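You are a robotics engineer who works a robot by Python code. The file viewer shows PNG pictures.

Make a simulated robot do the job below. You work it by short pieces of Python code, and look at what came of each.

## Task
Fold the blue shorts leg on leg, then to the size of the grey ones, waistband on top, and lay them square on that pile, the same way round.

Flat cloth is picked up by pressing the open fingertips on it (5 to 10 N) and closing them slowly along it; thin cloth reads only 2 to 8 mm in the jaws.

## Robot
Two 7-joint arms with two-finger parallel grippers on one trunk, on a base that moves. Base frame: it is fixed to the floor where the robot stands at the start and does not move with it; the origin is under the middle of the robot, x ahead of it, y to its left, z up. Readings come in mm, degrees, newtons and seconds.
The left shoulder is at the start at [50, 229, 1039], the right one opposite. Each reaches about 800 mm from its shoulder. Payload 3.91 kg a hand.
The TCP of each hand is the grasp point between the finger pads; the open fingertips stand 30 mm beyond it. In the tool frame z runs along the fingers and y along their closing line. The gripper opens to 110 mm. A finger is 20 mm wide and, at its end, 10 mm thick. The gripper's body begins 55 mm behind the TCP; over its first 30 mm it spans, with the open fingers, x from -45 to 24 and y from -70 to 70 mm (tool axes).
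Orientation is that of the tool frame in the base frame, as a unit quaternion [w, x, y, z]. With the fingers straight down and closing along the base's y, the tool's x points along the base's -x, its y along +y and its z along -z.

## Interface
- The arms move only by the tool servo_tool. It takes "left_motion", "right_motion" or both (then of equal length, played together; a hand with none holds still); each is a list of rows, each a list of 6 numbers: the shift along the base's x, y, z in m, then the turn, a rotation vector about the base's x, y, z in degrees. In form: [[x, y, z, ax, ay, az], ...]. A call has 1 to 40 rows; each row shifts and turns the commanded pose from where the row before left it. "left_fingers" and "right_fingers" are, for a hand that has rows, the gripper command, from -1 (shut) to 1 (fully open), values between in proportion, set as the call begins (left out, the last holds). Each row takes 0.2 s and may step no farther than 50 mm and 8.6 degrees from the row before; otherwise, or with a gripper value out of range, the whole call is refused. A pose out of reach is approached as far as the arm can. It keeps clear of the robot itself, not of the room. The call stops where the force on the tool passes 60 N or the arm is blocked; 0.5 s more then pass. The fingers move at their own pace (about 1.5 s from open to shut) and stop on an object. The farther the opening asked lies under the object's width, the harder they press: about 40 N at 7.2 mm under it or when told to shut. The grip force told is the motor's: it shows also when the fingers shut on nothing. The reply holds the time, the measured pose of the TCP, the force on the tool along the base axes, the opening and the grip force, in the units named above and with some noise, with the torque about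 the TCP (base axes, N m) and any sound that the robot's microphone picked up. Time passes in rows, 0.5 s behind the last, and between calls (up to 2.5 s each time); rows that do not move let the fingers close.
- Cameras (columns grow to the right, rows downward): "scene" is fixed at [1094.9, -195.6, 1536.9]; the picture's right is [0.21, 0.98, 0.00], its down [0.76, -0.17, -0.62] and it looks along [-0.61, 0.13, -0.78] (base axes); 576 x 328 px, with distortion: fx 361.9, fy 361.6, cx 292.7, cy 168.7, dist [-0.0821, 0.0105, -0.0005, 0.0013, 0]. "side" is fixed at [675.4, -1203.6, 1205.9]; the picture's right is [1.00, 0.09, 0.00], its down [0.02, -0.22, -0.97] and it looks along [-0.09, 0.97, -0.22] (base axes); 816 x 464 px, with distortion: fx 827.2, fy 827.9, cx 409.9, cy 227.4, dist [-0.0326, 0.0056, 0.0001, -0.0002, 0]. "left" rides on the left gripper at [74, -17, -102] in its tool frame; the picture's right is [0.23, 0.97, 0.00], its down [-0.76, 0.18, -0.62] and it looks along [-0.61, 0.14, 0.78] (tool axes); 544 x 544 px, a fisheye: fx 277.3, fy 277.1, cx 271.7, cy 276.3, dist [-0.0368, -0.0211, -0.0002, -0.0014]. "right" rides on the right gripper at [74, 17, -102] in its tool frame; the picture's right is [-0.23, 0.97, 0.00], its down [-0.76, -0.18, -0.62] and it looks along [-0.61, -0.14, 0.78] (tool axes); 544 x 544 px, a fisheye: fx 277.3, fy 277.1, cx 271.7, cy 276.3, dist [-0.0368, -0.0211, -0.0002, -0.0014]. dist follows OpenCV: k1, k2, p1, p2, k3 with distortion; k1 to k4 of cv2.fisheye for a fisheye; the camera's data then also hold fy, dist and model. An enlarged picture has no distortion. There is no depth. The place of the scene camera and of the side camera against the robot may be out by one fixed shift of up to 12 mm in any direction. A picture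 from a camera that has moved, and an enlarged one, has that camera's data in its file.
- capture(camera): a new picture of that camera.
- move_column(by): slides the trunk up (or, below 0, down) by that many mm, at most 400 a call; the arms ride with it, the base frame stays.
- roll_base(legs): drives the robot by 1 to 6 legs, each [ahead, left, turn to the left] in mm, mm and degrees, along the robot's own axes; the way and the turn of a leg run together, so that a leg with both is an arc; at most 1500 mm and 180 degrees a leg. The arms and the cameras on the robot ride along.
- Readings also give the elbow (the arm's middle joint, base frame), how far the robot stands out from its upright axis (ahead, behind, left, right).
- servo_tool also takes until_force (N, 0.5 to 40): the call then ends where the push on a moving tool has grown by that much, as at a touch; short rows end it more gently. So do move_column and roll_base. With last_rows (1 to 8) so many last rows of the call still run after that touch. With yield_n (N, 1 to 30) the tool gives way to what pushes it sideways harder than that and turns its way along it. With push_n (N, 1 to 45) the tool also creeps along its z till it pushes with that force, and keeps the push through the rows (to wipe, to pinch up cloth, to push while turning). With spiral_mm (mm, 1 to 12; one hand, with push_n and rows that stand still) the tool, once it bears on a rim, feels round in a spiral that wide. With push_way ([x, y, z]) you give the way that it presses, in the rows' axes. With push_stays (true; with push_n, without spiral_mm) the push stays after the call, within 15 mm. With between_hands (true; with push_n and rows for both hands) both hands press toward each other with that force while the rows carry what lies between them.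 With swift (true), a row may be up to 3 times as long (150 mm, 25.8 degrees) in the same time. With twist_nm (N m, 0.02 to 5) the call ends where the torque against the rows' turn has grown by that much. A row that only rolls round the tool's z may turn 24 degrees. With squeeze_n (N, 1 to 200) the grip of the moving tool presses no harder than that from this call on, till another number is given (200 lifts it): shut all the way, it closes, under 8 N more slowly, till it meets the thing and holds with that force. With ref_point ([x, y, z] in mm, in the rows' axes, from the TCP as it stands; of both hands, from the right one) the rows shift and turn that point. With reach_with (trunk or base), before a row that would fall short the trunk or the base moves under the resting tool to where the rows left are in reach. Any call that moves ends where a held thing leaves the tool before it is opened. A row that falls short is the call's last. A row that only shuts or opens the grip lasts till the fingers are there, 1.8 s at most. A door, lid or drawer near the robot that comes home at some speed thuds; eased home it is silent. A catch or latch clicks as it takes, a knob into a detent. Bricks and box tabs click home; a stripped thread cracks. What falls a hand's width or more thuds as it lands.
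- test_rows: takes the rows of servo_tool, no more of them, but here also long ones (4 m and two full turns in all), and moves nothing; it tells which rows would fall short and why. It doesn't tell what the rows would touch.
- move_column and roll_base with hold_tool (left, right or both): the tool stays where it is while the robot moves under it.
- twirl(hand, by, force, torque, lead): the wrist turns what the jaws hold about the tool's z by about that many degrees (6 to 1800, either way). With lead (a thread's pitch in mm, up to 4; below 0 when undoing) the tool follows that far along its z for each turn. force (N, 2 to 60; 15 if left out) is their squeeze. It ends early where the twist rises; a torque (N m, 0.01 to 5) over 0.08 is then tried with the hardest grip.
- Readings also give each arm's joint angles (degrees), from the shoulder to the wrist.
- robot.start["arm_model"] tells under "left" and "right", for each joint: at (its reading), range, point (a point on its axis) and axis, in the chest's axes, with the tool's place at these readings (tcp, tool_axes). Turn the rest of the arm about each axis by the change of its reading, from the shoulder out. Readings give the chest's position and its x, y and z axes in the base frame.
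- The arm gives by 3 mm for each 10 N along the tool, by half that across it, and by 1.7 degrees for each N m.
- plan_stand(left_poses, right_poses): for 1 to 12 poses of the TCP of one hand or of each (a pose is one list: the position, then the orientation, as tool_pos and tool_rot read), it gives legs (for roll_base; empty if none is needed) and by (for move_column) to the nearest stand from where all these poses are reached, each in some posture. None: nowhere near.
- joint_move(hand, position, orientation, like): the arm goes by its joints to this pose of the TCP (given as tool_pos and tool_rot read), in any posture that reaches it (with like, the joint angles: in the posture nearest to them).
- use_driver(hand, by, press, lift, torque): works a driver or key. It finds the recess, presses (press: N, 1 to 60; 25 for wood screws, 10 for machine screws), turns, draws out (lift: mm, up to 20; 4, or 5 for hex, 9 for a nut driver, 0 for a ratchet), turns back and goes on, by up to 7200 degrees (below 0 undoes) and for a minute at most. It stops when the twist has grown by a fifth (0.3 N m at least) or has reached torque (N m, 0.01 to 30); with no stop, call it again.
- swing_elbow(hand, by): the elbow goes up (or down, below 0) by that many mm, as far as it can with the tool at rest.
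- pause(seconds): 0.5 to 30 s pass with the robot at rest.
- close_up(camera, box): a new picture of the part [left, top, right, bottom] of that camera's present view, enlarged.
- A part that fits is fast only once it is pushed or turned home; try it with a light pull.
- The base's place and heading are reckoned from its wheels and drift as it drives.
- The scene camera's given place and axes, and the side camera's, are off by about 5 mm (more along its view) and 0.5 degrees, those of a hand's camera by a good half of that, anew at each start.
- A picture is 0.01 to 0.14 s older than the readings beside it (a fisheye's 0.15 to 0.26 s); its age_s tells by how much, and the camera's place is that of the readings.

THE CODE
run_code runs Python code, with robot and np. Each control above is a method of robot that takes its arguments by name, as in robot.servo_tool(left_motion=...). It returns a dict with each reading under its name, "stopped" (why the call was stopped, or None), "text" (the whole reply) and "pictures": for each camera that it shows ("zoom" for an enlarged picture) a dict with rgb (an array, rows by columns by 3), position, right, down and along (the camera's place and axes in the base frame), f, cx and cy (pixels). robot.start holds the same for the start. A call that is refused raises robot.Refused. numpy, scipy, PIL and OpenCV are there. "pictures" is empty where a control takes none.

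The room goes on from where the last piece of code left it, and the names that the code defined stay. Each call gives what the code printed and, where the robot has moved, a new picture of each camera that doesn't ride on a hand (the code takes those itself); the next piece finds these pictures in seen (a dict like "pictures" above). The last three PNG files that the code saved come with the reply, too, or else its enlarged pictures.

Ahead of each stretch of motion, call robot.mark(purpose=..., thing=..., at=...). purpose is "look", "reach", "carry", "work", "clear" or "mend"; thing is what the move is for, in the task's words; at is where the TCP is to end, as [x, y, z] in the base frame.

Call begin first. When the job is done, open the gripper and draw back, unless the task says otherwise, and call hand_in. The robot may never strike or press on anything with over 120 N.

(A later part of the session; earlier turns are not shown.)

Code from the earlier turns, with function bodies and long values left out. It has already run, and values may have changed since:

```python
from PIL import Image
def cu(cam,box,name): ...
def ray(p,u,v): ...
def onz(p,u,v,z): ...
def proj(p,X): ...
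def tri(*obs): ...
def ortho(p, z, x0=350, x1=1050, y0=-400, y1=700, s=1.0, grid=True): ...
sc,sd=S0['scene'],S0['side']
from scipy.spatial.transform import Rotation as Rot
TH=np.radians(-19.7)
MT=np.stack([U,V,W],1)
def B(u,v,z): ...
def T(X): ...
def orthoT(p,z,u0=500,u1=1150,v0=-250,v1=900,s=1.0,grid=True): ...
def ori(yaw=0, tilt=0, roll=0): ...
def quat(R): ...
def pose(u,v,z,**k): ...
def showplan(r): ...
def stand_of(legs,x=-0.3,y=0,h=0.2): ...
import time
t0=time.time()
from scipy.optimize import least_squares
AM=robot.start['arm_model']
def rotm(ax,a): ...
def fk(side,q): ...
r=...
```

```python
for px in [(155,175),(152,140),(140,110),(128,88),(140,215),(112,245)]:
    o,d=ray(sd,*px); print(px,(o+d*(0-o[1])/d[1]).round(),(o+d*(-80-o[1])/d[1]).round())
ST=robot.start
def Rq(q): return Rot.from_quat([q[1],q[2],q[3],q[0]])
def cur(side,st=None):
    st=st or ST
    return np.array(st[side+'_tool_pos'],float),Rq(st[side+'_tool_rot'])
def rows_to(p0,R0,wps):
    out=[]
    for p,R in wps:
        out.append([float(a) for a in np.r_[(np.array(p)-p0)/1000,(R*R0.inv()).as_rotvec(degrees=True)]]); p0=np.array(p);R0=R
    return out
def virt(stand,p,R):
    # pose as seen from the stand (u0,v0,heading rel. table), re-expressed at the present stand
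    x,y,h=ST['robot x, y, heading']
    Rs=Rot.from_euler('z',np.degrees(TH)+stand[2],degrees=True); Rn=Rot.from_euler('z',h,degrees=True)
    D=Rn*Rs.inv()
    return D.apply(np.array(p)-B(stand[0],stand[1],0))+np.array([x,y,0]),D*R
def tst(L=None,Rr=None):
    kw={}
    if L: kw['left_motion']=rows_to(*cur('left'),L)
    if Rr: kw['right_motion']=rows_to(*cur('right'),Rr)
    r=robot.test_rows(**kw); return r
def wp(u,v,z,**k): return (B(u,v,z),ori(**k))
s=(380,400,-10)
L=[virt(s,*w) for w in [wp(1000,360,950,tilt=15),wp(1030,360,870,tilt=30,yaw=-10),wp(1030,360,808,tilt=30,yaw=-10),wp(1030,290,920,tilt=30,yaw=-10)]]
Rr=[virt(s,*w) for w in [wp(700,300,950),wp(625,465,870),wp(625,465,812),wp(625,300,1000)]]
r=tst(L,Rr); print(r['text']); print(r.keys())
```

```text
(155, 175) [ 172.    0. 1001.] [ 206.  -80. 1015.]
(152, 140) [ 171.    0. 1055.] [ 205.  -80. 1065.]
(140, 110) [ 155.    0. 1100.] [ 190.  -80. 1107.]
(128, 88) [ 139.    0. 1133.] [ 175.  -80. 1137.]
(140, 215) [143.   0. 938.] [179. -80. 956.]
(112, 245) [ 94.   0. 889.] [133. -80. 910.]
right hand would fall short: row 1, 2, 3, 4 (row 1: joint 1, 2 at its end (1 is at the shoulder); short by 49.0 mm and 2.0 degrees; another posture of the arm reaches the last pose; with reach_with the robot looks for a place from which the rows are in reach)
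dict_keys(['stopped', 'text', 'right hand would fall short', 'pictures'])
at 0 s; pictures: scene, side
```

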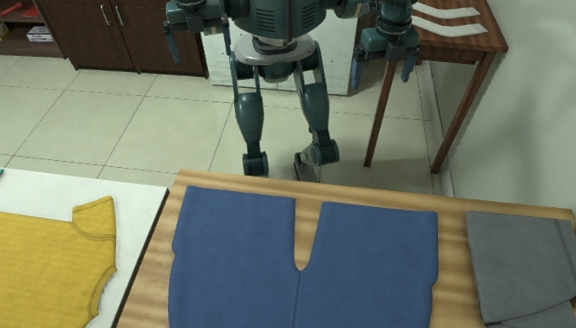

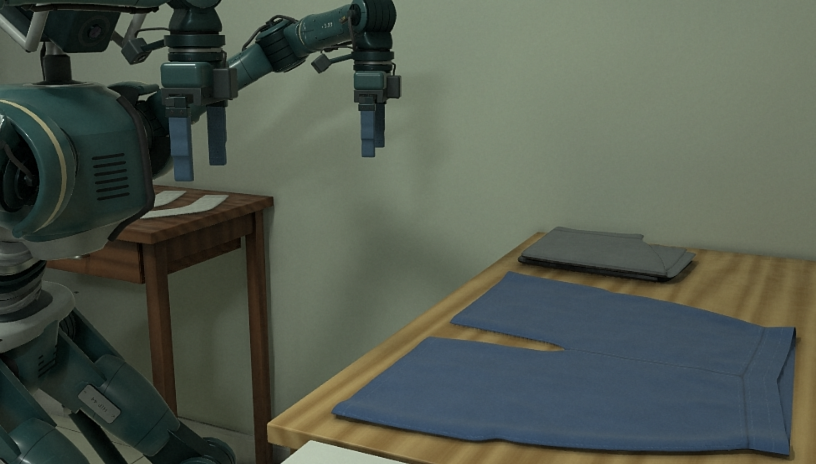

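```python
import io,contextlib
def ik(side,p,R,q0,wq=0.02,elb=None):
    m=AM[side];lo,hi=np.array(m['range']).T
    Rm=R.as_matrix()
    def f(q):
        pp,RR,pts,_=fk(side,q)
        e=[pp-p,Rot.from_matrix(RR@Rm.T).as_rotvec(degrees=True)*3,wq*(q-q0)]
        if elb is not None: e.append(0.01*(pts[3]-elb))
        return np.concatenate(e)
    s=least_squares(f,np.clip(q0,lo+3.1,hi-3.1),bounds=(lo+3,hi-3))
    pp,RR,pts,_=fk(side,s.x)
    return s.x,np.linalg.norm(pp-p),pts
def rel(stand,w,zc=1039):
    Rs=Rot.from_euler('z',np.degrees(TH)+stand[2],degrees=True)
    return Rs.inv().apply(w[0]-B(stand[0],stand[1],zc)),Rs.inv()*w[1]
s=(350,420,-15); e=(370,130,-20)
for q0 in ([90,40,-90,80,-60,90,-130],[90,40,90,80,60,90,130],[90,40,-90,80,60,-90,0],[90,40,90,80,-60,-90,0]):
    q=np.array(q0,float);print('--')
    for st_,w in [(s,wp(625,440,810,tilt=-20)),(s,wp(625,300,1000,tilt=-20)),(e,wp(625,10,1000,tilt=-10)),(e,wp(625,-125,815,tilt=0,roll=25))]:
        p,R=rel(st_,w); q,err,pts=ik('right',p,R,q,elb=np.array([300,-400,100])); print(p.round(),q.round(),round(err,1),pts[3].round())
for tl in (25,30,35):
  q=np.array(AM['left']['at'])
  for st_,w in [(s,wp(1035,335,808,tilt=tl)),(s,wp(1035,300,900,tilt=tl)),(e,wp(1035,10,900,tilt=tl)),(e,wp(1035,-15,815,tilt=tl,roll=15))]:
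        p,R=rel(st_,w); q,err,pts=ik('left',p,R,q); print(tl,p.round(),q.round(),round(err,1),pts[3].round(),round(np.linalg.norm(pts[5]-pts[1])))
for name,path in dict(a=[wp(760,100,900),wp(700,300,880,tilt=-10)],b=[wp(850,50,950),wp(800,300,900,tilt=-10)],c=[wp(700,-100,880),wp(800,100,880),wp(750,300,880,tilt=-10)]).items():
    Rr=[virt(s,*w) for w in path+[wp(625,440,870,tilt=-20),wp(625,440,810,tilt=-20),wp(625,300,1000,tilt=-20)]]
    L=[virt(s,*w) for w in [wp(1000,360,950,tilt=25)]*len(path)+[wp(1035,335,870,tilt=30),wp(1035,335,808,tilt=30),wp(1035,300,900,tilt=30)]]
    print(name,tst(L,Rr)['text'])
```

```text
--
[ 260.   90. -229.] [  97.   -5. -105.   96.  -65.   77. -100.] 0.0 [ 355. -181.   30.]
[297. -45. -39.] [ 113.   22.  -88.  107.  -48.   99. -106.] 0.0 [ 322. -325.  115.]
[281. -26. -39.] [ 114.   19.  -85.  113.  -54.   95. -104.] 0.0 [ 322. -314.  123.]
[ 327. -152. -224.] [ 112.   56. -127.  127.  -69.   51. -144.] 0.0 [ 228. -477.   60.]
--
[ 260.   90. -229.] [118. -20. 144. 141.  82.  91.  71.] 265.0 [ 318. -134.  125.]
[297. -45. -39.] [152. -20. 144. 117.  47. 100. 120.] 163.9 [ 201. -134.  254.]
[281. -26. -39.] [167. -20. 144. 141.  55.  86.  95.] 167.4 [ 132. -134.  284.]
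[ 327. -152. -224.] [122. -20. 144. 122.  77.  81.  80.] 56.0 [ 308. -134.  144.]
--
[ 260.   90. -229.] [  94.   -5. -102.   96.  113.  -79.   81.] 0.0 [ 357. -184.   16.]
[297. -45. -39.] [ 112.   22.  -87.  107.  132. -100.   74.] 0.0 [ 324. -325.  110.]
[281. -26. -39.] [114.  19. -84. 113. 126. -96.  76.] 0.0 [ 323. -314.  122.]
[ 327. -152. -224.] [ 112.   56. -127.  127.  111.  -52.   36.] 0.0 [ 228. -477.   59.]
--
[ 260.   90. -229.] [ 118.  -20.  144.  141.  -98.  -91. -109.] 264.9 [ 318. -134.  125.]
[297. -45. -39.] [ 153.  -20.  144.  117. -133. -100.  -60.] 163.8 [ 201. -134.  255.]
[281. -26. -39.] [ 167.  -20.  144.  141. -125.  -86.  -85.] 167.4 [ 132. -134.  284.]
[ 327. -152. -224.] [ 122.  -20.  144.  122. -103.  -81. -100.] 56.0 [ 308. -134.  144.]
25 [ 684.   95. -231.] [  95.    4. -118.   44.  -88.   60. -120.] 0.0 [360. 231.  15.] 580
25 [ 693.   61. -139.] [ 100.   -4. -114.   33.  -84.   70. -127.] 0.0 [355. 190.  46.] 597
25 [ 666.  115. -139.] [ 106.    9. -117.   55.  -86.   69. -114.] 0.0 [350. 262.  75.] 560
25 [ 674.   91. -224.] [  91.  -10. -122.   25.  -89.   75. -125.] 0.0 [353. 161.  -4.] 604
30 [ 684.   95. -231.] [  96.    5. -120.   51.  -96.   57. -112.] 0.0 [360. 241.  20.] 568
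30 [ 693.   61. -139.] [ 102.   -1. -115.   42.  -90.   66. -120.] 0.0 [355. 208.  54.] 584
30 [ 666.  115. -139.] [ 106.   11. -117.   60.  -93.   66. -108.] 0.0 [348. 270.  78.] 547
30 [ 674.   91. -224.] [  93.   -6. -123.   36.  -95.   72. -117.] 0.0 [357. 180.   8.] 592
35 [ 684.   95. -231.] [  96.    7. -120.   56. -104.   55. -104.] 0.0 [359. 249.  22.] 558
35 [ 693.   61. -139.] [ 102.    2. -115.   49.  -97.   64. -112.] 0.0 [355. 220.  57.] 572
35 [ 666.  115. -139.] [ 106.   12. -117.   65. -100.   65. -102.] 0.0 [347. 277.  78.] 536
35 [ 674.   91. -224.] [  94.   -4. -123.   44. -102.   70. -110.] 0.0 [358. 192.  13.] 581
a right hand would fall short: row 2, 3, 4, 5 (row 2: joint 1, 2 at its end (1 is at the shoulder); short by 126.0 mm and 6.0 degrees; another posture of the arm reaches the last pose; with reach_with the robot looks for a place from which the rows are in reach)
b right hand would fall short: row 1, 2, 3, 4, 5 (row 1: joint 1, 2 at its end (1 is at the shoulder); short by 24.0 mm and 1.0 degrees; another posture of the arm reaches the last pose; with reach_with the robot looks for a place from which the rows are in reach)
c right hand would fall short: row 3, 4, 5, 6 (row 3: joint 1, 2 at its end (1 is at the shoulder); short by 196.0 mm and 10.0 degrees; another posture of the arm reaches the last pose; with reach_with the robot looks for a place from which the rows are in reach)
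at 0 s; pictures: scene, side
```

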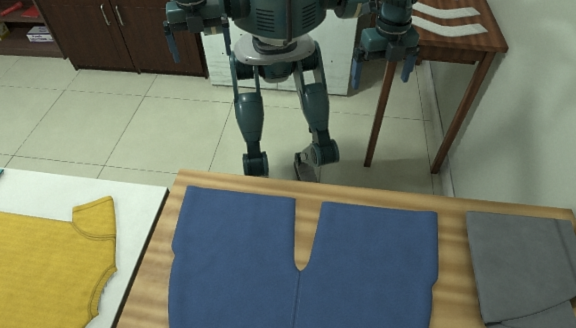

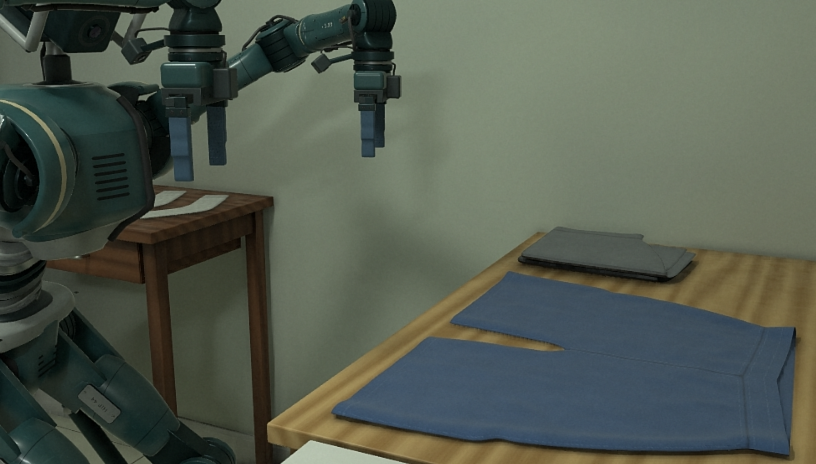

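```python
def upd(r):
    global ST
    ST=dict(ST); ST.update({k:v for k,v in r.items() if k!='pictures'}); return r
def leg_to(u0,v0,hd):
    x,y,h=ST['robot x, y, heading']
    t=np.degrees(TH)+hd-h
    c=Rot.from_euler('z',-(h+t/2),degrees=True).apply(B(u0,v0,0)-np.array([x,y,0]))
    c=c/np.sinc(np.radians(t/2)/np.pi)
    return [float(c[0]),float(c[1]),float(t)]
def brief(r=None):
    r=r or ST
    print('t',r.get('time'),'stopped',r.get('stopped'))
    for s in ('left','right'):
        if s+'_tool_pos' in r:
            z=Rq(r[s+'_tool_rot']).as_matrix()
            print(s,'T',T(r[s+'_tool_pos']),'z',(MT.T@z[:,2]).round(2),'y',(MT.T@z[:,1]).round(2),'F',T(r[s+'_contact_force']),'M',(MT.T@np.array(r[s+'_wrist_torque'])).round(2),'open',r[s+'_opening'],r[s+'_grasp_force'],'q',np.round(r[s+'_joint angles']),'elb',T(r[s+'_elbow']))
    if 'robot x, y, heading' in r:
        x,y,h=r['robot x, y, heading']; print('base',T([x,y,0])[:2],round(h-np.degrees(TH),1),'chest z',r['chest position'][2])
def cap(c,name=None,k=2):
    p=robot.capture(camera=c)['pictures'][c]
    if name: Image.fromarray(p['rgb']).resize((int(p['rgb'].shape[1]*k),int(p['rgb'].shape[0]*k)),Image.LANCZOS).save(name+'.png')
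    return p
lg=leg_to(355,420,-15); print(lg)
robot.mark(purpose='reach',thing='blue shorts, left edge',at=[float(a) for a in B(865,430,1053)])
r=upd(robot.roll_base(legs=[lg])); print(r['text']); brief()
L1=cap('left','L1'); R1=cap('right','R1')
```

```text
[378.7440515818465, 410.85182277434814, -34.900000000000006]
time: 4.3
left_tool_pos: [969.6, 108.1, 1053.0]
left_tool_rot: [0.004, 0.303, 0.953, -0.002]
left_contact_force: [-0.2, 0.2, -0.1]
left_wrist_torque: [-0.03, -0.03, -0.01]
left_opening: 109.9
left_grasp_force: 0.1
left_joint angles: [123.3, 28.6, -103.0, 80.3, -62.4, 98.0, -129.5]
left_elbow: [930.1, 403.1, 1189.2]
right_tool_pos: [615.4, -119.0, 1070.8]
right_tool_rot: [-0.002, 0.302, 0.953, 0.001]
right_contact_force: [0.1, 0.6, 0.0]
right_wrist_torque: [-0.07, 0.02, 0.0]
right_opening: 109.9
right_grasp_force: 0.1
right_joint angles: [-10.2, 134.5, 36.7, 115.0, -41.9, 87.8, -137.3]
right_elbow: [317.0, -145.0, 1258.0]
trunk travel left (down, up): [-259.0, 244.0]
robot x, y, heading: [486.9, 278.5, -35.4]
stands out: [540.0, 300.0, 430.0, 520.0]
chest position: [486.3, 275.7, 1038.7]
chest axes: [[0.8149, -0.5795, 0.0003], [0.5795, 0.8149, 0.0002], [-0.0004, 0.0, 1.0]]
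t 4.3 stopped None
left T [ 876.4  428.6 1053. ] z [ 0.01 -0.   -1.  ] y [ 0.27  0.96 -0.  ] F [-0.3  0.1 -0.1] M [-0.02 -0.04 -0.01] open 109.9 0.1 q [ 123.   29. -103.   80.  -62.   98. -130.] elb [ 739.8  693.  1189.2]
right T [ 619.5   95.4 1070.8] z [-0.  0. -1.] y [0.27 0.96 0.  ] F [-0.1  0.6  0. ] M [-0.07 -0.    0.  ] open 109.9 0.1 q [ -10.  134.   37.  115.  -42.   88. -137.] elb [ 347.3  -29.7 1258. ]
base [364.5 426.3] -15.7 chest z 1038.7
at 4 s; pictures: scene, side, L1.png, R1.png
```

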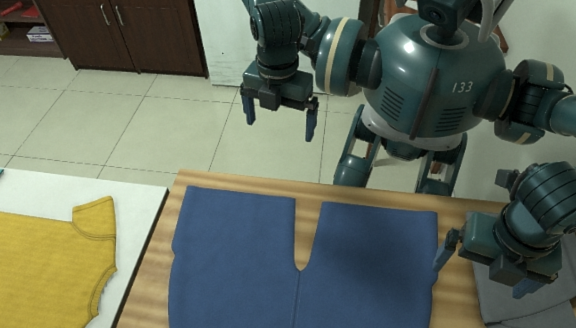

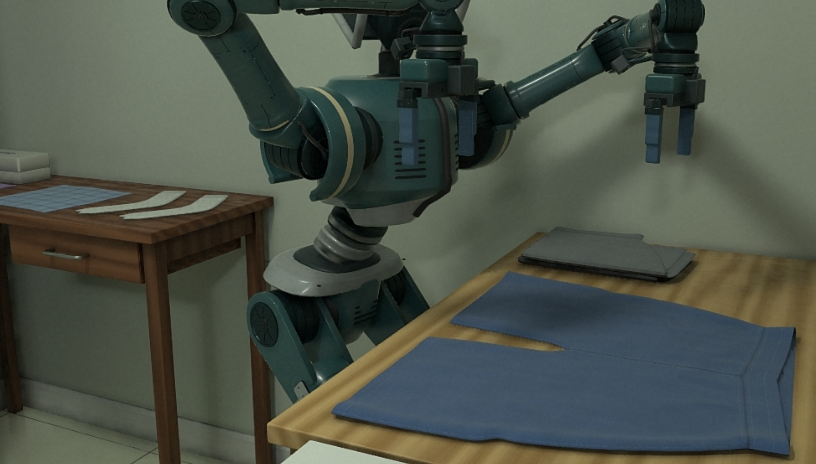

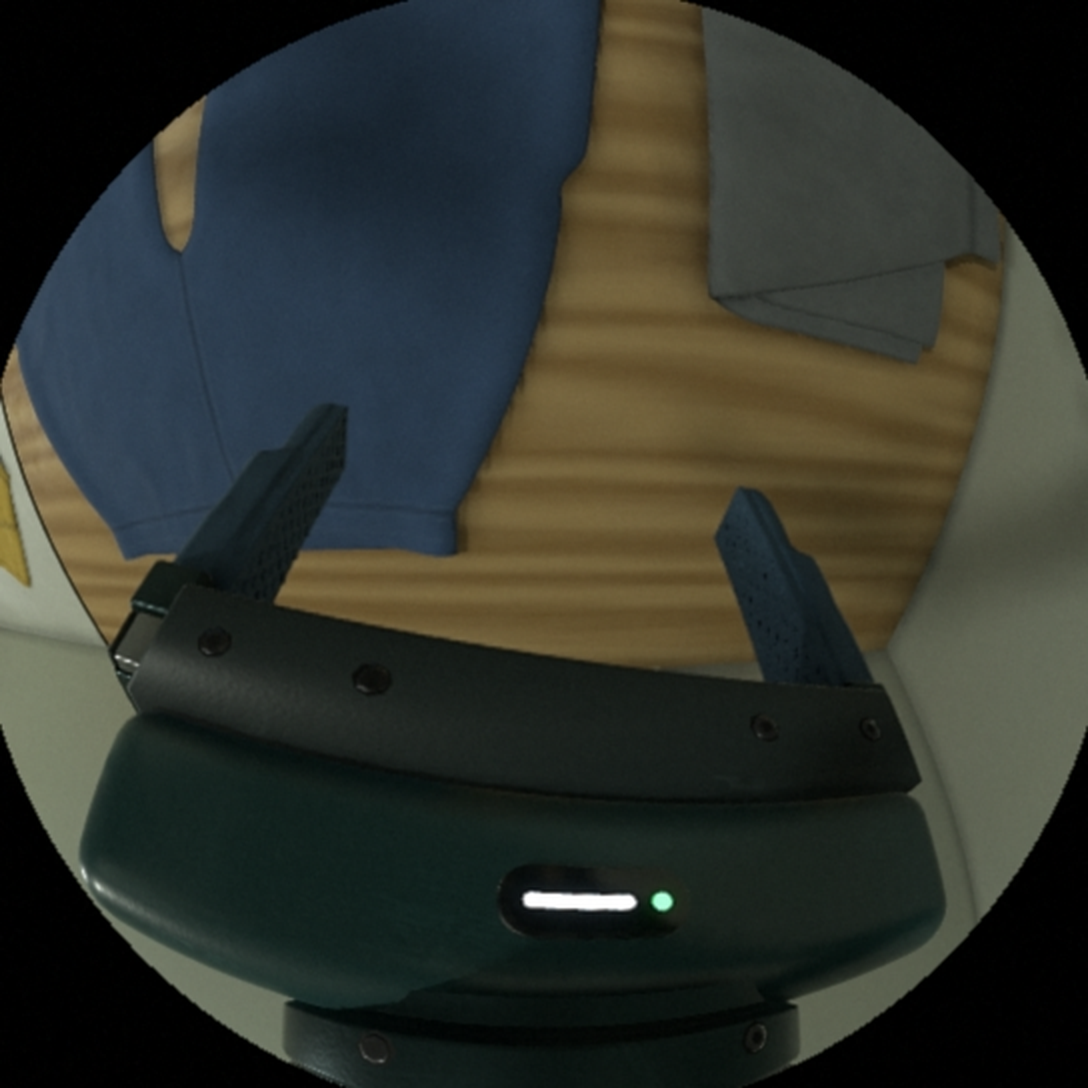

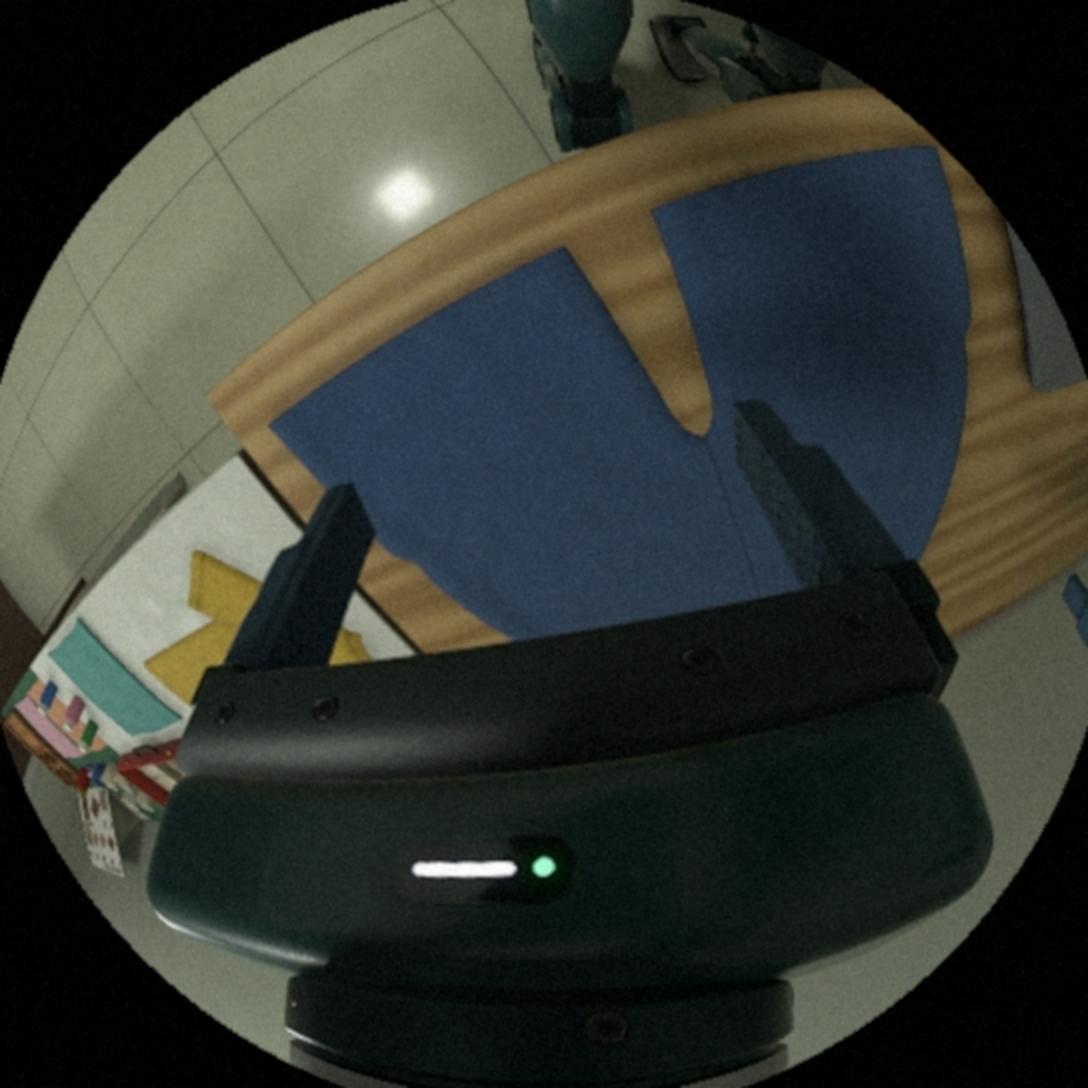

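```python
def t2(*obs):
    X,e=tri(*obs); return T(X),e
print('crotch',t2((L1,90,126),(R1,351,218)))
print('grey far fold',t2((L1,355,148),(R1,516,196)))
print('notch L',t2((L1,281,93),(R1,483,172)))
for n,px in dict(waistL=(456,555),waistL2=(456,512),waistR=(128,560),gfold=(711,296),gwaist=(997,266),ghem1=(918,363),ghem2=(936,348),ghem3=(945,262),tcorner=(887,650),tedge=(1003,280)).items():
    print(n,[T(onz(L1,px[0]/2,px[1]/2,z)) for z in (785,800,812)])
for n,px in dict(Ro=(269,425),Ri=(566,247),Li=(652,210),Lo=(937,148),tr=(209,398)).items():
    print(n,[T(onz(R1,px[0]/2,px[1]/2,z)) for z in (780,788)])
Image.fromarray(orthoT(L1,786,500,1350)).save('o1.png')
Image.fromarray(orthoT(R1,786)).save('o2.png')
Image.fromarray(orthoT(L1,806,600,1000,450,900,2.2)).save('o3.png')
```

```text
crotch (array([790.3, 148.9, 774.2]), [3.9, 3.9])
grey far fold (array([880.5, 540.3, 783.6]), [1.8, 1.8])
notch L (array([802.8, 442.5, 772.5]), [0.6, 0.6])
waistL [array([1098.8,  341.4,  785. ]), array([1086.7,  345.1,  800. ]), array([1077. ,  348.1,  812. ])]
waistL2 [array([1053.5,  347.8,  785. ]), array([1043.3,  351.3,  800. ]), array([1035.1,  354. ,  812. ])]
waistR [array([1090.8,  -55.5,  785. ]), array([1079. ,  -35.7,  800. ]), array([1069.6,  -19.8,  812. ])]
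gfold [array([878.8, 541.9, 785. ]), array([875.6, 537.4, 800. ]), array([873.1, 533.9, 812. ])]
gwaist [array([798. , 821.8, 785. ]), array([798.1, 806. , 800. ]), array([798.2, 793.4, 812. ])]
ghem1 [array([911.6, 733.8, 785. ]), array([907.1, 721.6, 800. ]), array([903.5, 711.8, 812. ])]
ghem2 [array([894.8, 751.9, 785. ]), array([891., 739., 800.]), array([887.9, 728.6, 812. ])]
ghem3 [array([815.4, 749.6, 785. ]), array([814.8, 736.7, 800. ]), array([814.3, 726.5, 812. ])]
tcorner [array([1270.6,  833.3,  785. ]), array([1251.6,  817.1,  800. ]), array([1236.3,  804.1,  812. ])]
tedge [array([809.1, 832.8, 785. ]), array([808.8, 816.6, 800. ]), array([808.5, 803.6, 812. ])]
Ro [array([ 593.7, -158.7,  780. ]), array([ 592.9, -152.8,  788. ])]
Ri [array([599.2, 122.6, 780. ]), array([598.2, 122.8, 788. ])]
Li [array([599.8, 189.4, 780. ]), array([598.9, 188.3, 788. ])]
Lo [array([606.9, 474.3, 780. ]), array([605.8, 467.3, 788. ])]
tr [array([ 537.4, -193.2,  780. ]), array([ 537.7, -186.6,  788. ])]
at 4 s; pictures: o1.png, o2.png, o3.png
```

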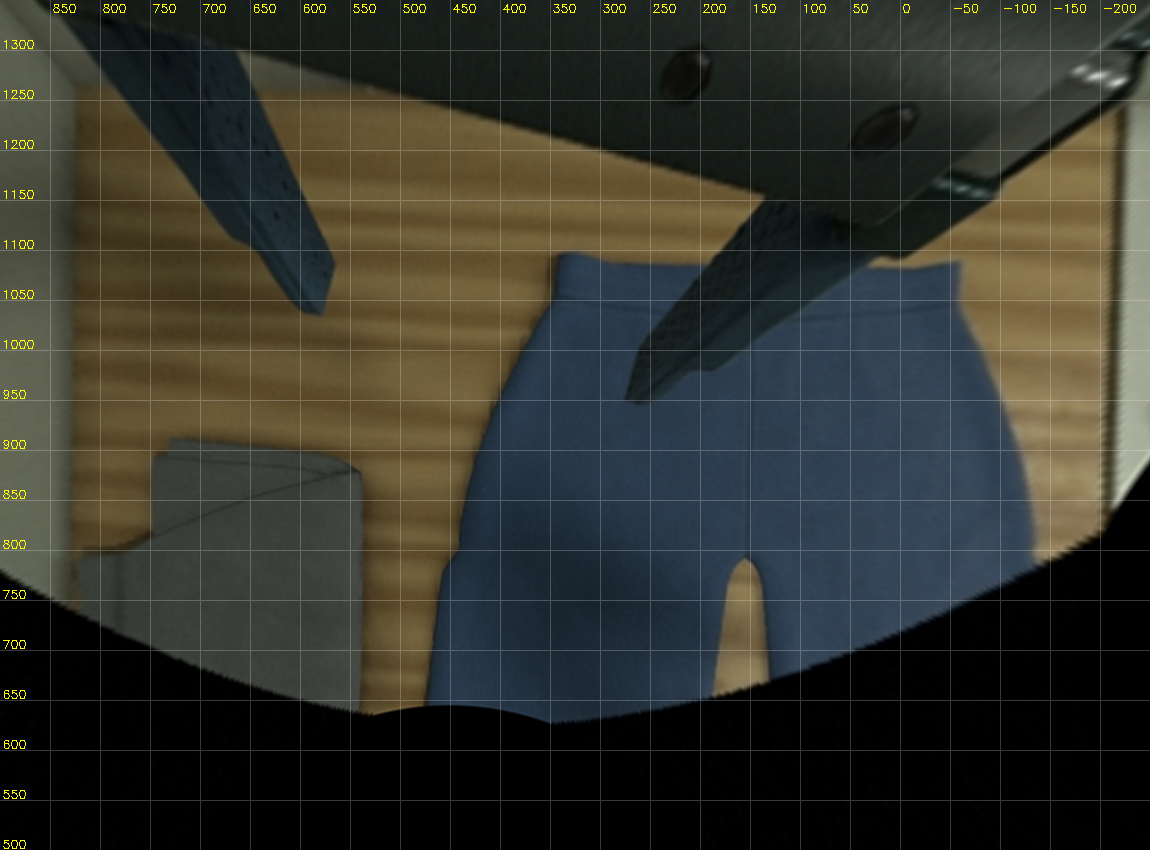

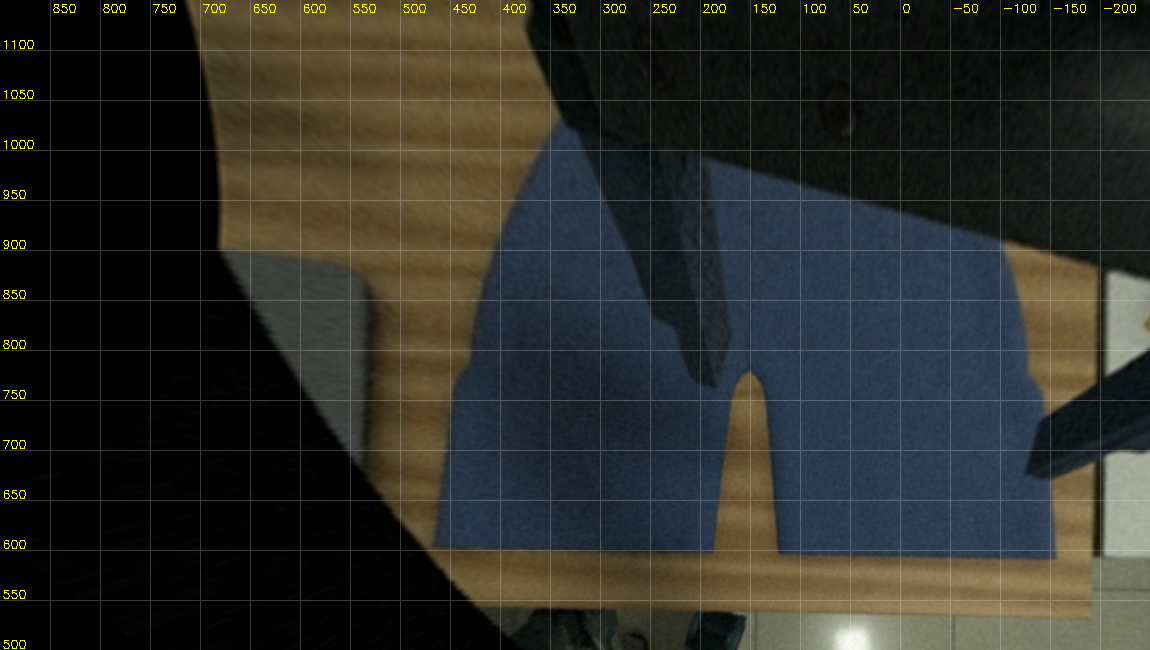

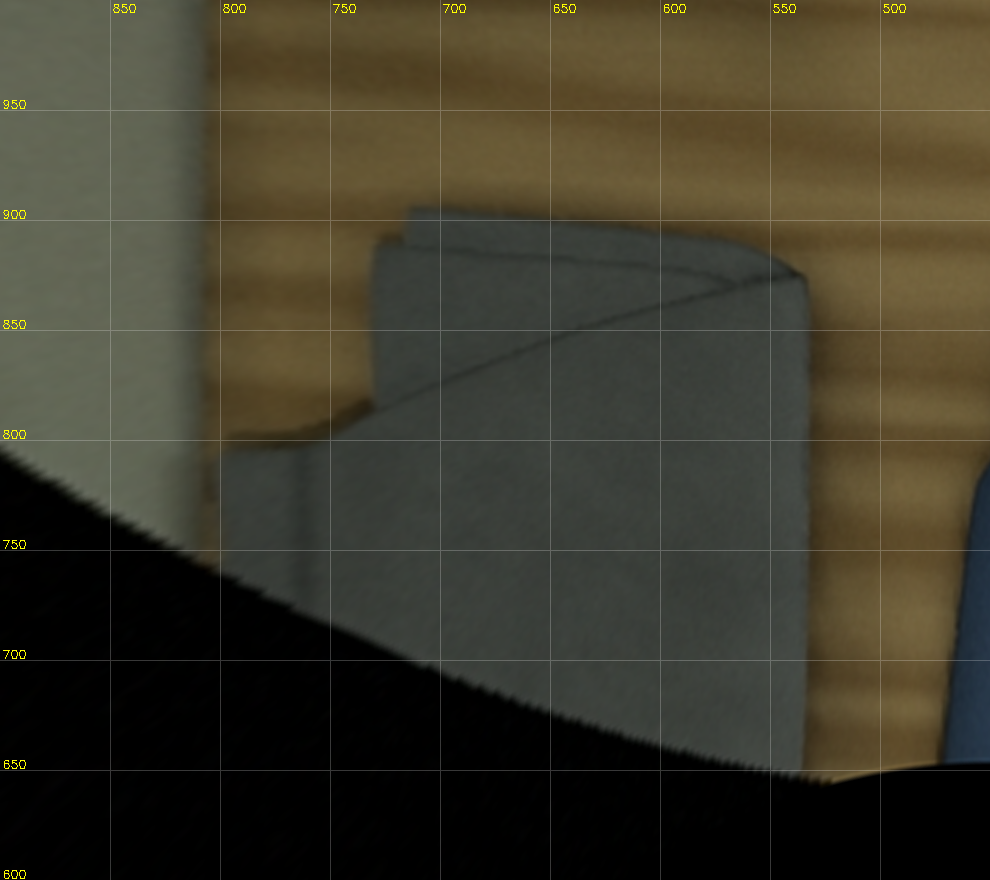

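```python
from scipy.spatial.transform import Slerp
from scipy.interpolate import CubicSpline, PchipInterpolator
def dens(p0,R0,wps,n,ease=True,knots=None):
    ps=np.array([p0]+[w[0] for w in wps],float); Rs=Rot.concatenate([R0]+[w[1] for w in wps])
    if knots is None:
        d=np.maximum(np.linalg.norm(np.diff(ps,axis=0),axis=1),5*np.degrees((Rs[1:]*Rs[:-1].inv()).magnitude()))+1e-3
        knots=np.r_[0,np.cumsum(d)]/d.sum()
    t=np.arange(1,n+1)/n
    if ease: t=0.5*t+0.5*(3*t**2-2*t**3)
    t=np.clip(t,0,1); knots=np.array(knots,float); knots[-1]=1
    pp=PchipInterpolator(knots,ps,axis=0)(t); RR=Slerp(knots,Rs)(t)
    return rows_to(p0,R0,[(pp[i],RR[i]) for i in range(n)])
def fing(mm): return float(np.clip(mm/55-1,-1,1))
def plan(L=None,R=None,n=10,ease=True,knots=None,still=0):
    kw={}
    if L: kw['left_motion']=dens(*cur('left'),L,n,ease,knots)+[[0.]*6]*still
    if R: kw['right_motion']=dens(*cur('right'),R,n,ease,knots)+[[0.]*6]*still
    return kw
def go(L=None,R=None,n=10,lf=None,rf=None,ease=True,knots=None,still=0,test=True,**k):
    kw=plan(L,R,n,ease,knots,still)
    if test:
        t=robot.test_rows(**kw)
        if 'fall short' in t['text'] and any('short' in a for a in t): print('NOT MOVED:',t['text']); return None
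    if lf is not None: kw['left_fingers']=fing(lf)
    if rf is not None: kw['right_fingers']=fing(rf)
    r=upd(robot.servo_tool(**kw,**k)); brief(r)
    ex=[a for a in r if a not in robot.start]
    for a in ex: print(a,':',r[a])
    return r
def mark(purpose,thing,u,v,z): robot.mark(purpose=purpose,thing=thing,at=[float(a) for a in B(u,v,z)])
mark('reach','blue shorts, left hem corner',628,451,880)
w=wp(650,260,990,tilt=-10)
stand=(364.5,426.3,-15.7)
q,err,pts=ik('right',*rel(stand,w),np.array([105,20,-90,105,-50,95,-105.])); print(q.round(),err,pts[3])
r=upd(robot.joint_move(hand='right',position=[float(a) for a in w[0]],orientation=quat(w[1]),like=[float(a) for a in q])); brief(r)
print(robot.test_rows(**plan([wp(1030,330,870,tilt=30)],[wp(630,451,870,tilt=-20)],12))['text'])
```

```text
[ 112.   31.  -87.  114.  -58.   98. -110.] 0.001429957774874946 [ 306.91160733 -369.24371785  104.07066011]
Traceback (most recent call last):
  File "code14", line 36, in <module>
    r=upd(robot.joint_move(hand='right',position=[float(a) for a in w[0]],orientation=quat(w[1]),like=[float(a) for a in q])); brief(r)
          ~~~~~~~~~~~~~~~~^^^^^^^^^^^^^^^^^^^^^^^^^^^^^^^^^^^^^^^^^^^^^^^^^^^^^^^^^^^^^^^^^^^^^^^^^^^^^^^^^^^^^^^^^^^^^^^^^^
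Refused: it found no way there; nothing moved
at 4 s; pictures: scene, side
```

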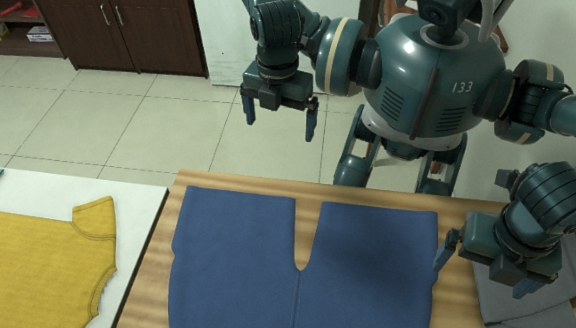

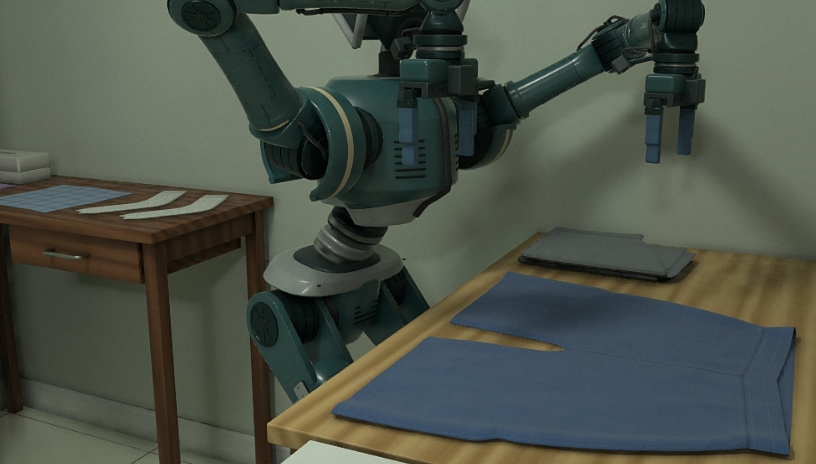

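```python
q0=np.array(ST['right_joint angles'])
def chk(q0,q1,side='right',show=False):
    P_=np.array([fk(side,q0+(q1-q0)*t)[0] for t in np.linspace(0,1,21)])
    a,b=P_[0],P_[-1]; d=b-a
    tt=np.clip((P_-a)@d/(d@d),0,1); dev=np.linalg.norm(P_-a-tt[:,None]*d,axis=1).max()
    if show: print(P_[::2].round())
    return round(dev),round(min(a[2],b[2])-P_[:,2].min())
print(chk(q0,q,show=True))
for nm,w in dict(a=wp(650,260,990,tilt=-10),b=wp(640,160,1000),c=wp(650,100,1000),d=wp(630,400,900,tilt=-20),e=wp(700,200,950),f=wp(680,150,900),g=wp(640,200,900,tilt=-10)).items():
    for elb in ([200,-500,100],[200,-400,250],[300,-400,0]):
        q,err,pts=ik('right',*rel(stand,w),np.array([105,40,-90,105,-50,95,-105.]),wq=0.002,elb=np.array(elb)); print(nm,q.round(),round(err),pts[3].round(),chk(q0,q))
```

```text
[[ 334. -247.   32.]
 [ 327. -301.   37.]
 [ 319. -335.   25.]
 [ 319. -345.    4.]
 [ 327. -330.  -18.]
 [ 338. -294.  -33.]
 [ 347. -245.  -39.]
 [ 348. -192.  -38.]
 [ 340. -142.  -38.]
 [ 328. -104.  -42.]
 [ 320.  -83.  -49.]]
(103, 0)
a [ 119.   30.  -95.  114.  -54.   93. -113.] 0 [ 293. -369.  135.] (100, 0)
a [ 143.   23. -122.  114.  -38.   76. -130.] 0 [ 232. -335.  228.] (86, 0)
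a [  95.   27.  -69.  114.  -65.  112. -102.] 0 [ 332. -355.   33.] (112, 8)
b [ 123.   51.  -96.  123.  -62.   96. -124.] 0 [ 227. -459.  111.] (114, 2)
b [ 158.   38. -138.  123.  -45.   72. -141.] 0 [ 157. -410.  229.] (96, 5)
b [  96.   48.  -65.  123.  -69.  112. -117.] 0 [ 267. -449.   32.] (120, 12)
c [ 124.   59. -100.  118.  -65.   99. -136.] 0 [ 199. -483.   98.] (132, 11)
c [ 159.   45. -144.  118.  -50.   77. -150.] 0 [ 148. -439.  208.] (112, 13)
c [  98.   57.  -69.  118.  -72.  112. -130.] 0 [ 231. -480.   33.] (136, 13)
d [ 109.    4. -100.  105.  -53.   81. -102.] 0 [ 344. -230.   99.] (99, 0)
d [ 130.   -3. -117.  105.  -32.   66. -119.] 0 [ 294. -195.  190.] (93, 0)
d [ 93.   5. -85. 105. -66.  96. -94.] 0 [ 360. -234.   17.] (122, 0)
e [ 117.   39. -102.  114.  -69.   87. -123.] 0 [ 278. -408.  112.] (121, 0)
e [ 144.   26. -135.  114.  -48.   64. -137.] 0 [ 228. -354.  222.] (97, 3)
e [  89.   37.  -69.  114.  -82.  109. -117.] 0 [ 309. -401.    2.] (140, 8)
f [ 118.   48. -112.  121.  -75.   80. -128.] 0 [ 249. -448.   95.] (133, 0)
f [ 143.   33. -144.  121.  -57.   57. -139.] 0 [ 223. -387.  204.] (107, 3)
f [  85.   49.  -74.  121.  -86.  102. -124.] 0 [ 266. -452.  -13.] (150, 0)
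g [ 115.   41. -108.  123.  -66.   84. -119.] 0 [ 275. -419.   98.] (120, 0)
g [ 142.   26. -139.  123.  -46.   61. -136.] 0 [ 236. -352.  216.] (92, 0)
g [  88.   42.  -78.  123.  -76.  104. -113.] 0 [ 293. -423.   -4.] (136, 0)
at 4 s; pictures: none, as the robot has not moved
```

```python
done=False
for w in [wp(700,250,990,tilt=-10),wp(720,200,1000),wp(680,130,1030),wp(750,150,1000)]:
    for elb in ([300,-400,100],[200,-400,250]):
        q,err,pts=ik('right',*rel(stand,w),np.array([105,40,-90,105,-50,95,-105.]),wq=0.002,elb=np.array(elb))
        try:
            r=upd(robot.joint_move(hand='right',position=[float(a) for a in w[0]],orientation=quat(w[1]),like=[float(a) for a in q])); brief(r); done=True; break
        except robot.Refused as e: print(T(w[0]),q.round(),e)
    if done: break
print(robot.test_rows(**plan([wp(1030,330,870,tilt=30)],[wp(630,451,870,tilt=-20)],12))['text'])
```

```text
[700. 250. 990.] [ 112.   28.  -90.  103.  -60.  100. -118.] it found no way there; nothing moved
[700. 250. 990.] [ 140.   19. -125.  103.  -38.   79. -136.] it found no way there; nothing moved
[ 720.  200. 1000.] [ 112.   36.  -88.  106.  -69.   99. -124.] it found no way there; nothing moved
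[ 720.  200. 1000.] [ 145.   26. -130.  106.  -45.   73. -141.] it found no way there; nothing moved
t 8.5 stopped None
left T [ 876.8  428.9 1052.6] z [ 0.01 -0.   -1.  ] y [ 0.27  0.96 -0.  ] F [ 0.   0.2 -0.1] M [-0.03  0.01 -0.01] open 109.9 0.1 q [ 124.   28. -104.   80.  -62.   98. -130.] elb [ 738.9  692.7 1189.9]
right T [ 680.8  129.9 1029.7] z [-0. -0. -1.] y [-0.  1. -0.] F [-0.1  0.4 -0.3] M [-0.06 -0.02 -0.01] open 109.9 0.1 q [ 107.   48.  -75.  110.  -69.  111. -128.] elb [ 494.8  -76.8 1106.1]
base [364.8 426.4] -15.7 chest z 1038.3
every row is in reach
at 9 s; pictures: scene, side
```

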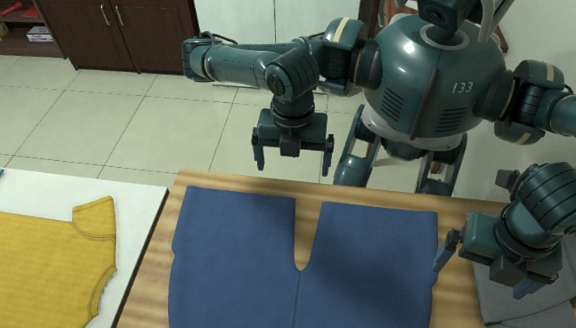

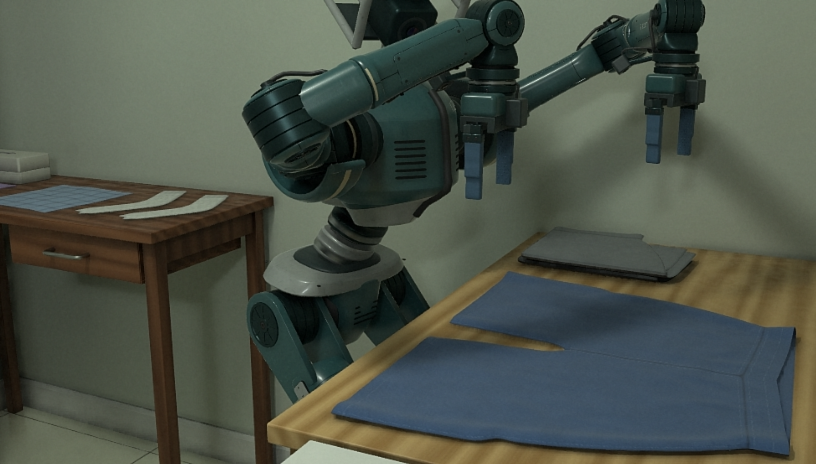

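```python
R2=cap('right')
mark('reach','blue shorts, left hem and waist corners',630,451,860)
r=go([wp(1030,331,860,tilt=30)],[wp(630,451,860,tilt=-20)],14,lf=62,rf=62)
L3=cap('left','L3'); R3=cap('right','R3')
print(robot.test_rows(**plan([wp(1042,331,808,tilt=30)],[wp(630,451,808,tilt=-20)],4))['text'])
```

```text
t 11.8 stopped None
left T [1030.1  330.4  860.4] z [ 0.5  -0.01 -0.87] y [ 0.01  1.   -0.  ] F [-0.9 -0.1 -0.8] M [ 0.02 -0.14 -0.02] open 62.6 0.3 q [ 102.    9. -117.   60.  -96.   63. -109.] elb [ 776.1  576.5 1094.1]
right T [629.2 451.5 860.1] z [-0.34 -0.   -0.94] y [-0.  1. -0.] F [-0.3  0.5  0. ] M [-0.06 -0.04  0.02] open 62.6 0.0 q [ 96.  -6. -95.  98. -65.  85. -95.] elb [ 658.3  155.1 1069. ]
base [364.8 426.4] -15.7 chest z 1039.4
left joints allow a turn about the tool's z of : [60.0, -280.0]
right joints allow a turn about the tool's z of : [220.0, -80.0]
every row is in reach
at 12 s; pictures: scene, side, L3.png, R3.png
```

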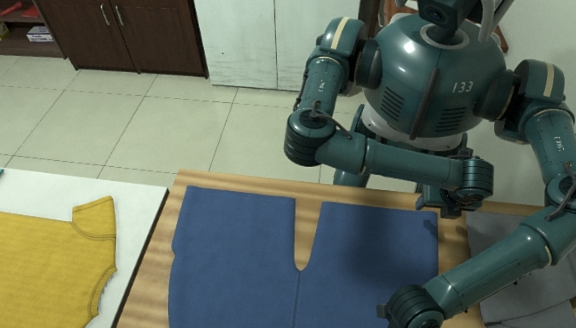

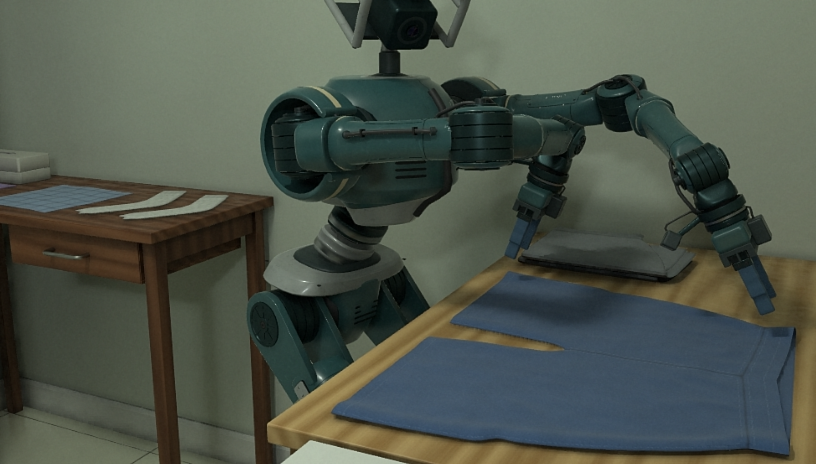

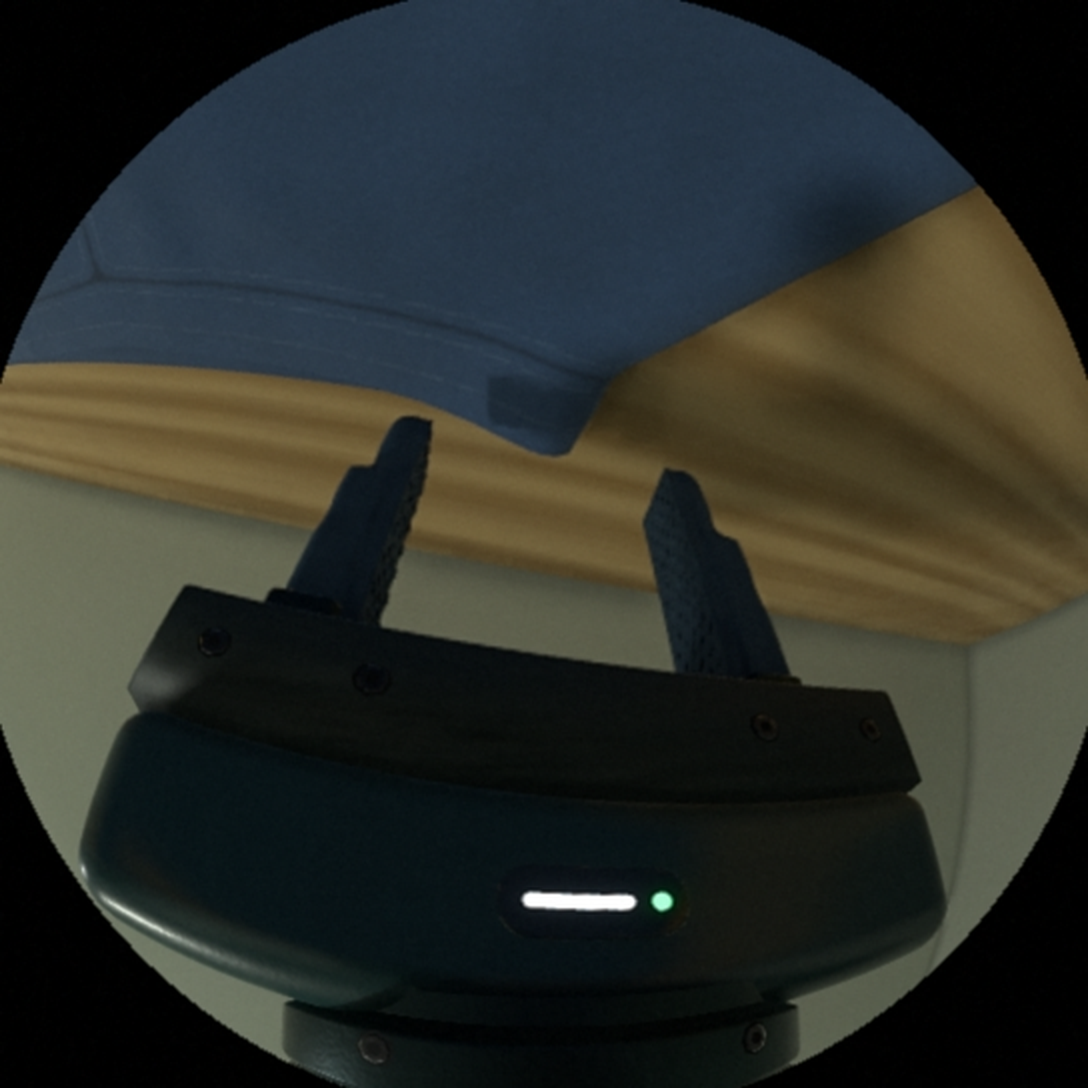

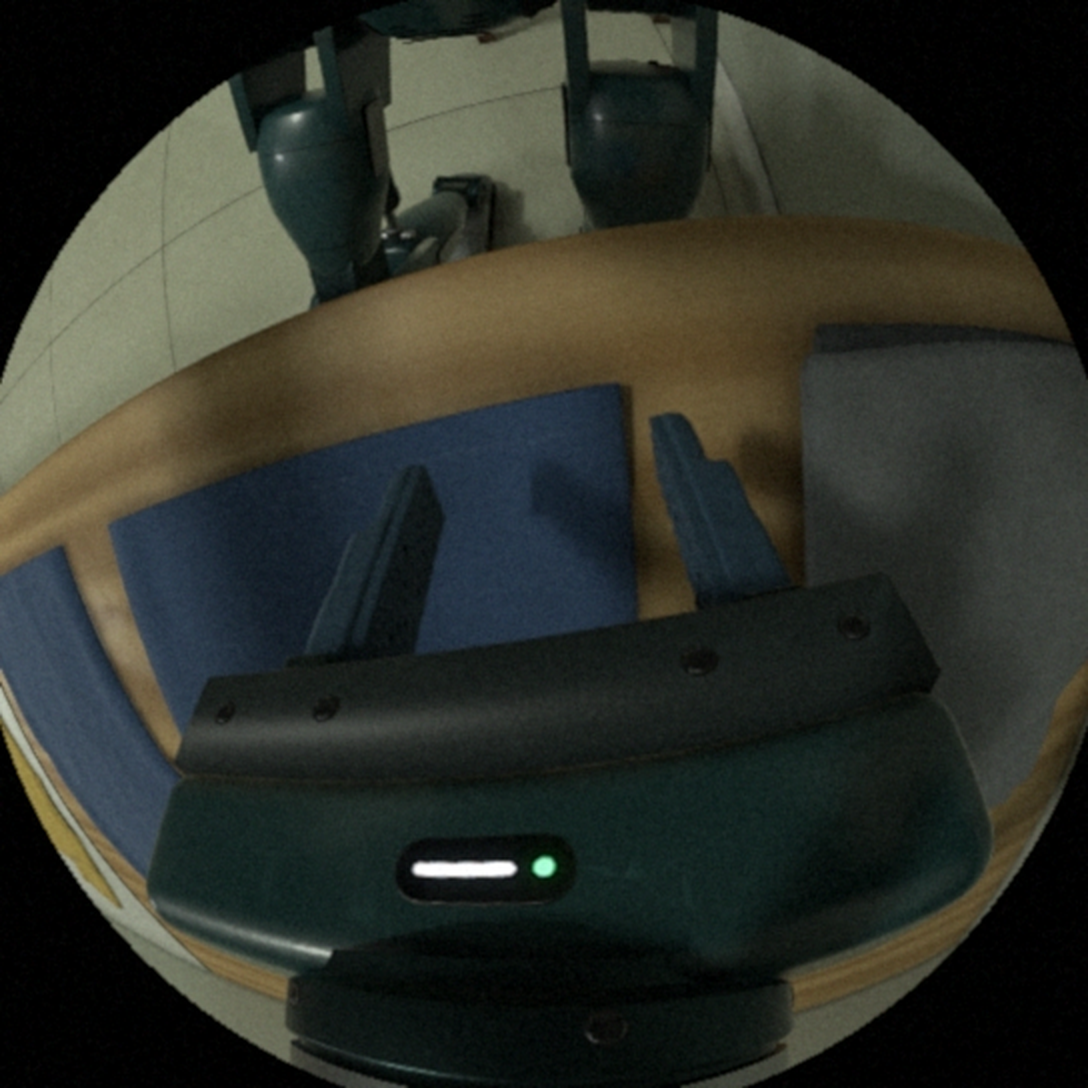

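```python
print('waist seam L',t2((L1,228,256),(L3,303,191)))
print('waist corner L',t2((L1,227,277),(L3,284,227)))
print('hem corner',t2((R1,468.5,74),(R3,310,192)))
print('hem inner',t2((R1,326,105),(R3,55,263)))
for z in (780,786,792):
    print(z,T(onz(L3,303,191,z)),T(onz(L3,284,227,z)),T(onz(R3,310,192,z)),T(onz(R3,315,250,z)))
Image.fromarray(orthoT(L3,786,900,1150,150,450,3)).save('o1.png')
Image.fromarray(orthoT(R3,786,520,770,330,630,3)).save('o2.png')
Image.fromarray(orthoT(R3,806,520,950,480,880,2)).save('o3.png')
```

```text
waist seam L (array([1049.6,  348.5,  793.3]), [1.8, 1.8])
waist corner L (array([1083.5,  343.9,  803.4]), [0.7, 0.7])
hem corner (array([605.4, 478.1, 775.9]), [2.1, 2.1])
hem inner (array([600.8, 190.8, 770.8]), [0.1, 0.1])
780 [1067.   351.5  780. ] [1120.4  349.7  780. ] [603.2 478.  780. ] [646.6 473.6 780. ]
786 [1060.2  349.8  786. ] [1111.1  348.1  786. ] [602.9 477.7 786. ] [645.  473.4 786. ]
792 [1053.4  348.1  792. ] [1101.9  346.5  792. ] [602.7 477.4 792. ] [643.5 473.2 792. ]
at 12 s; pictures: o1.png, o2.png, o3.png
```

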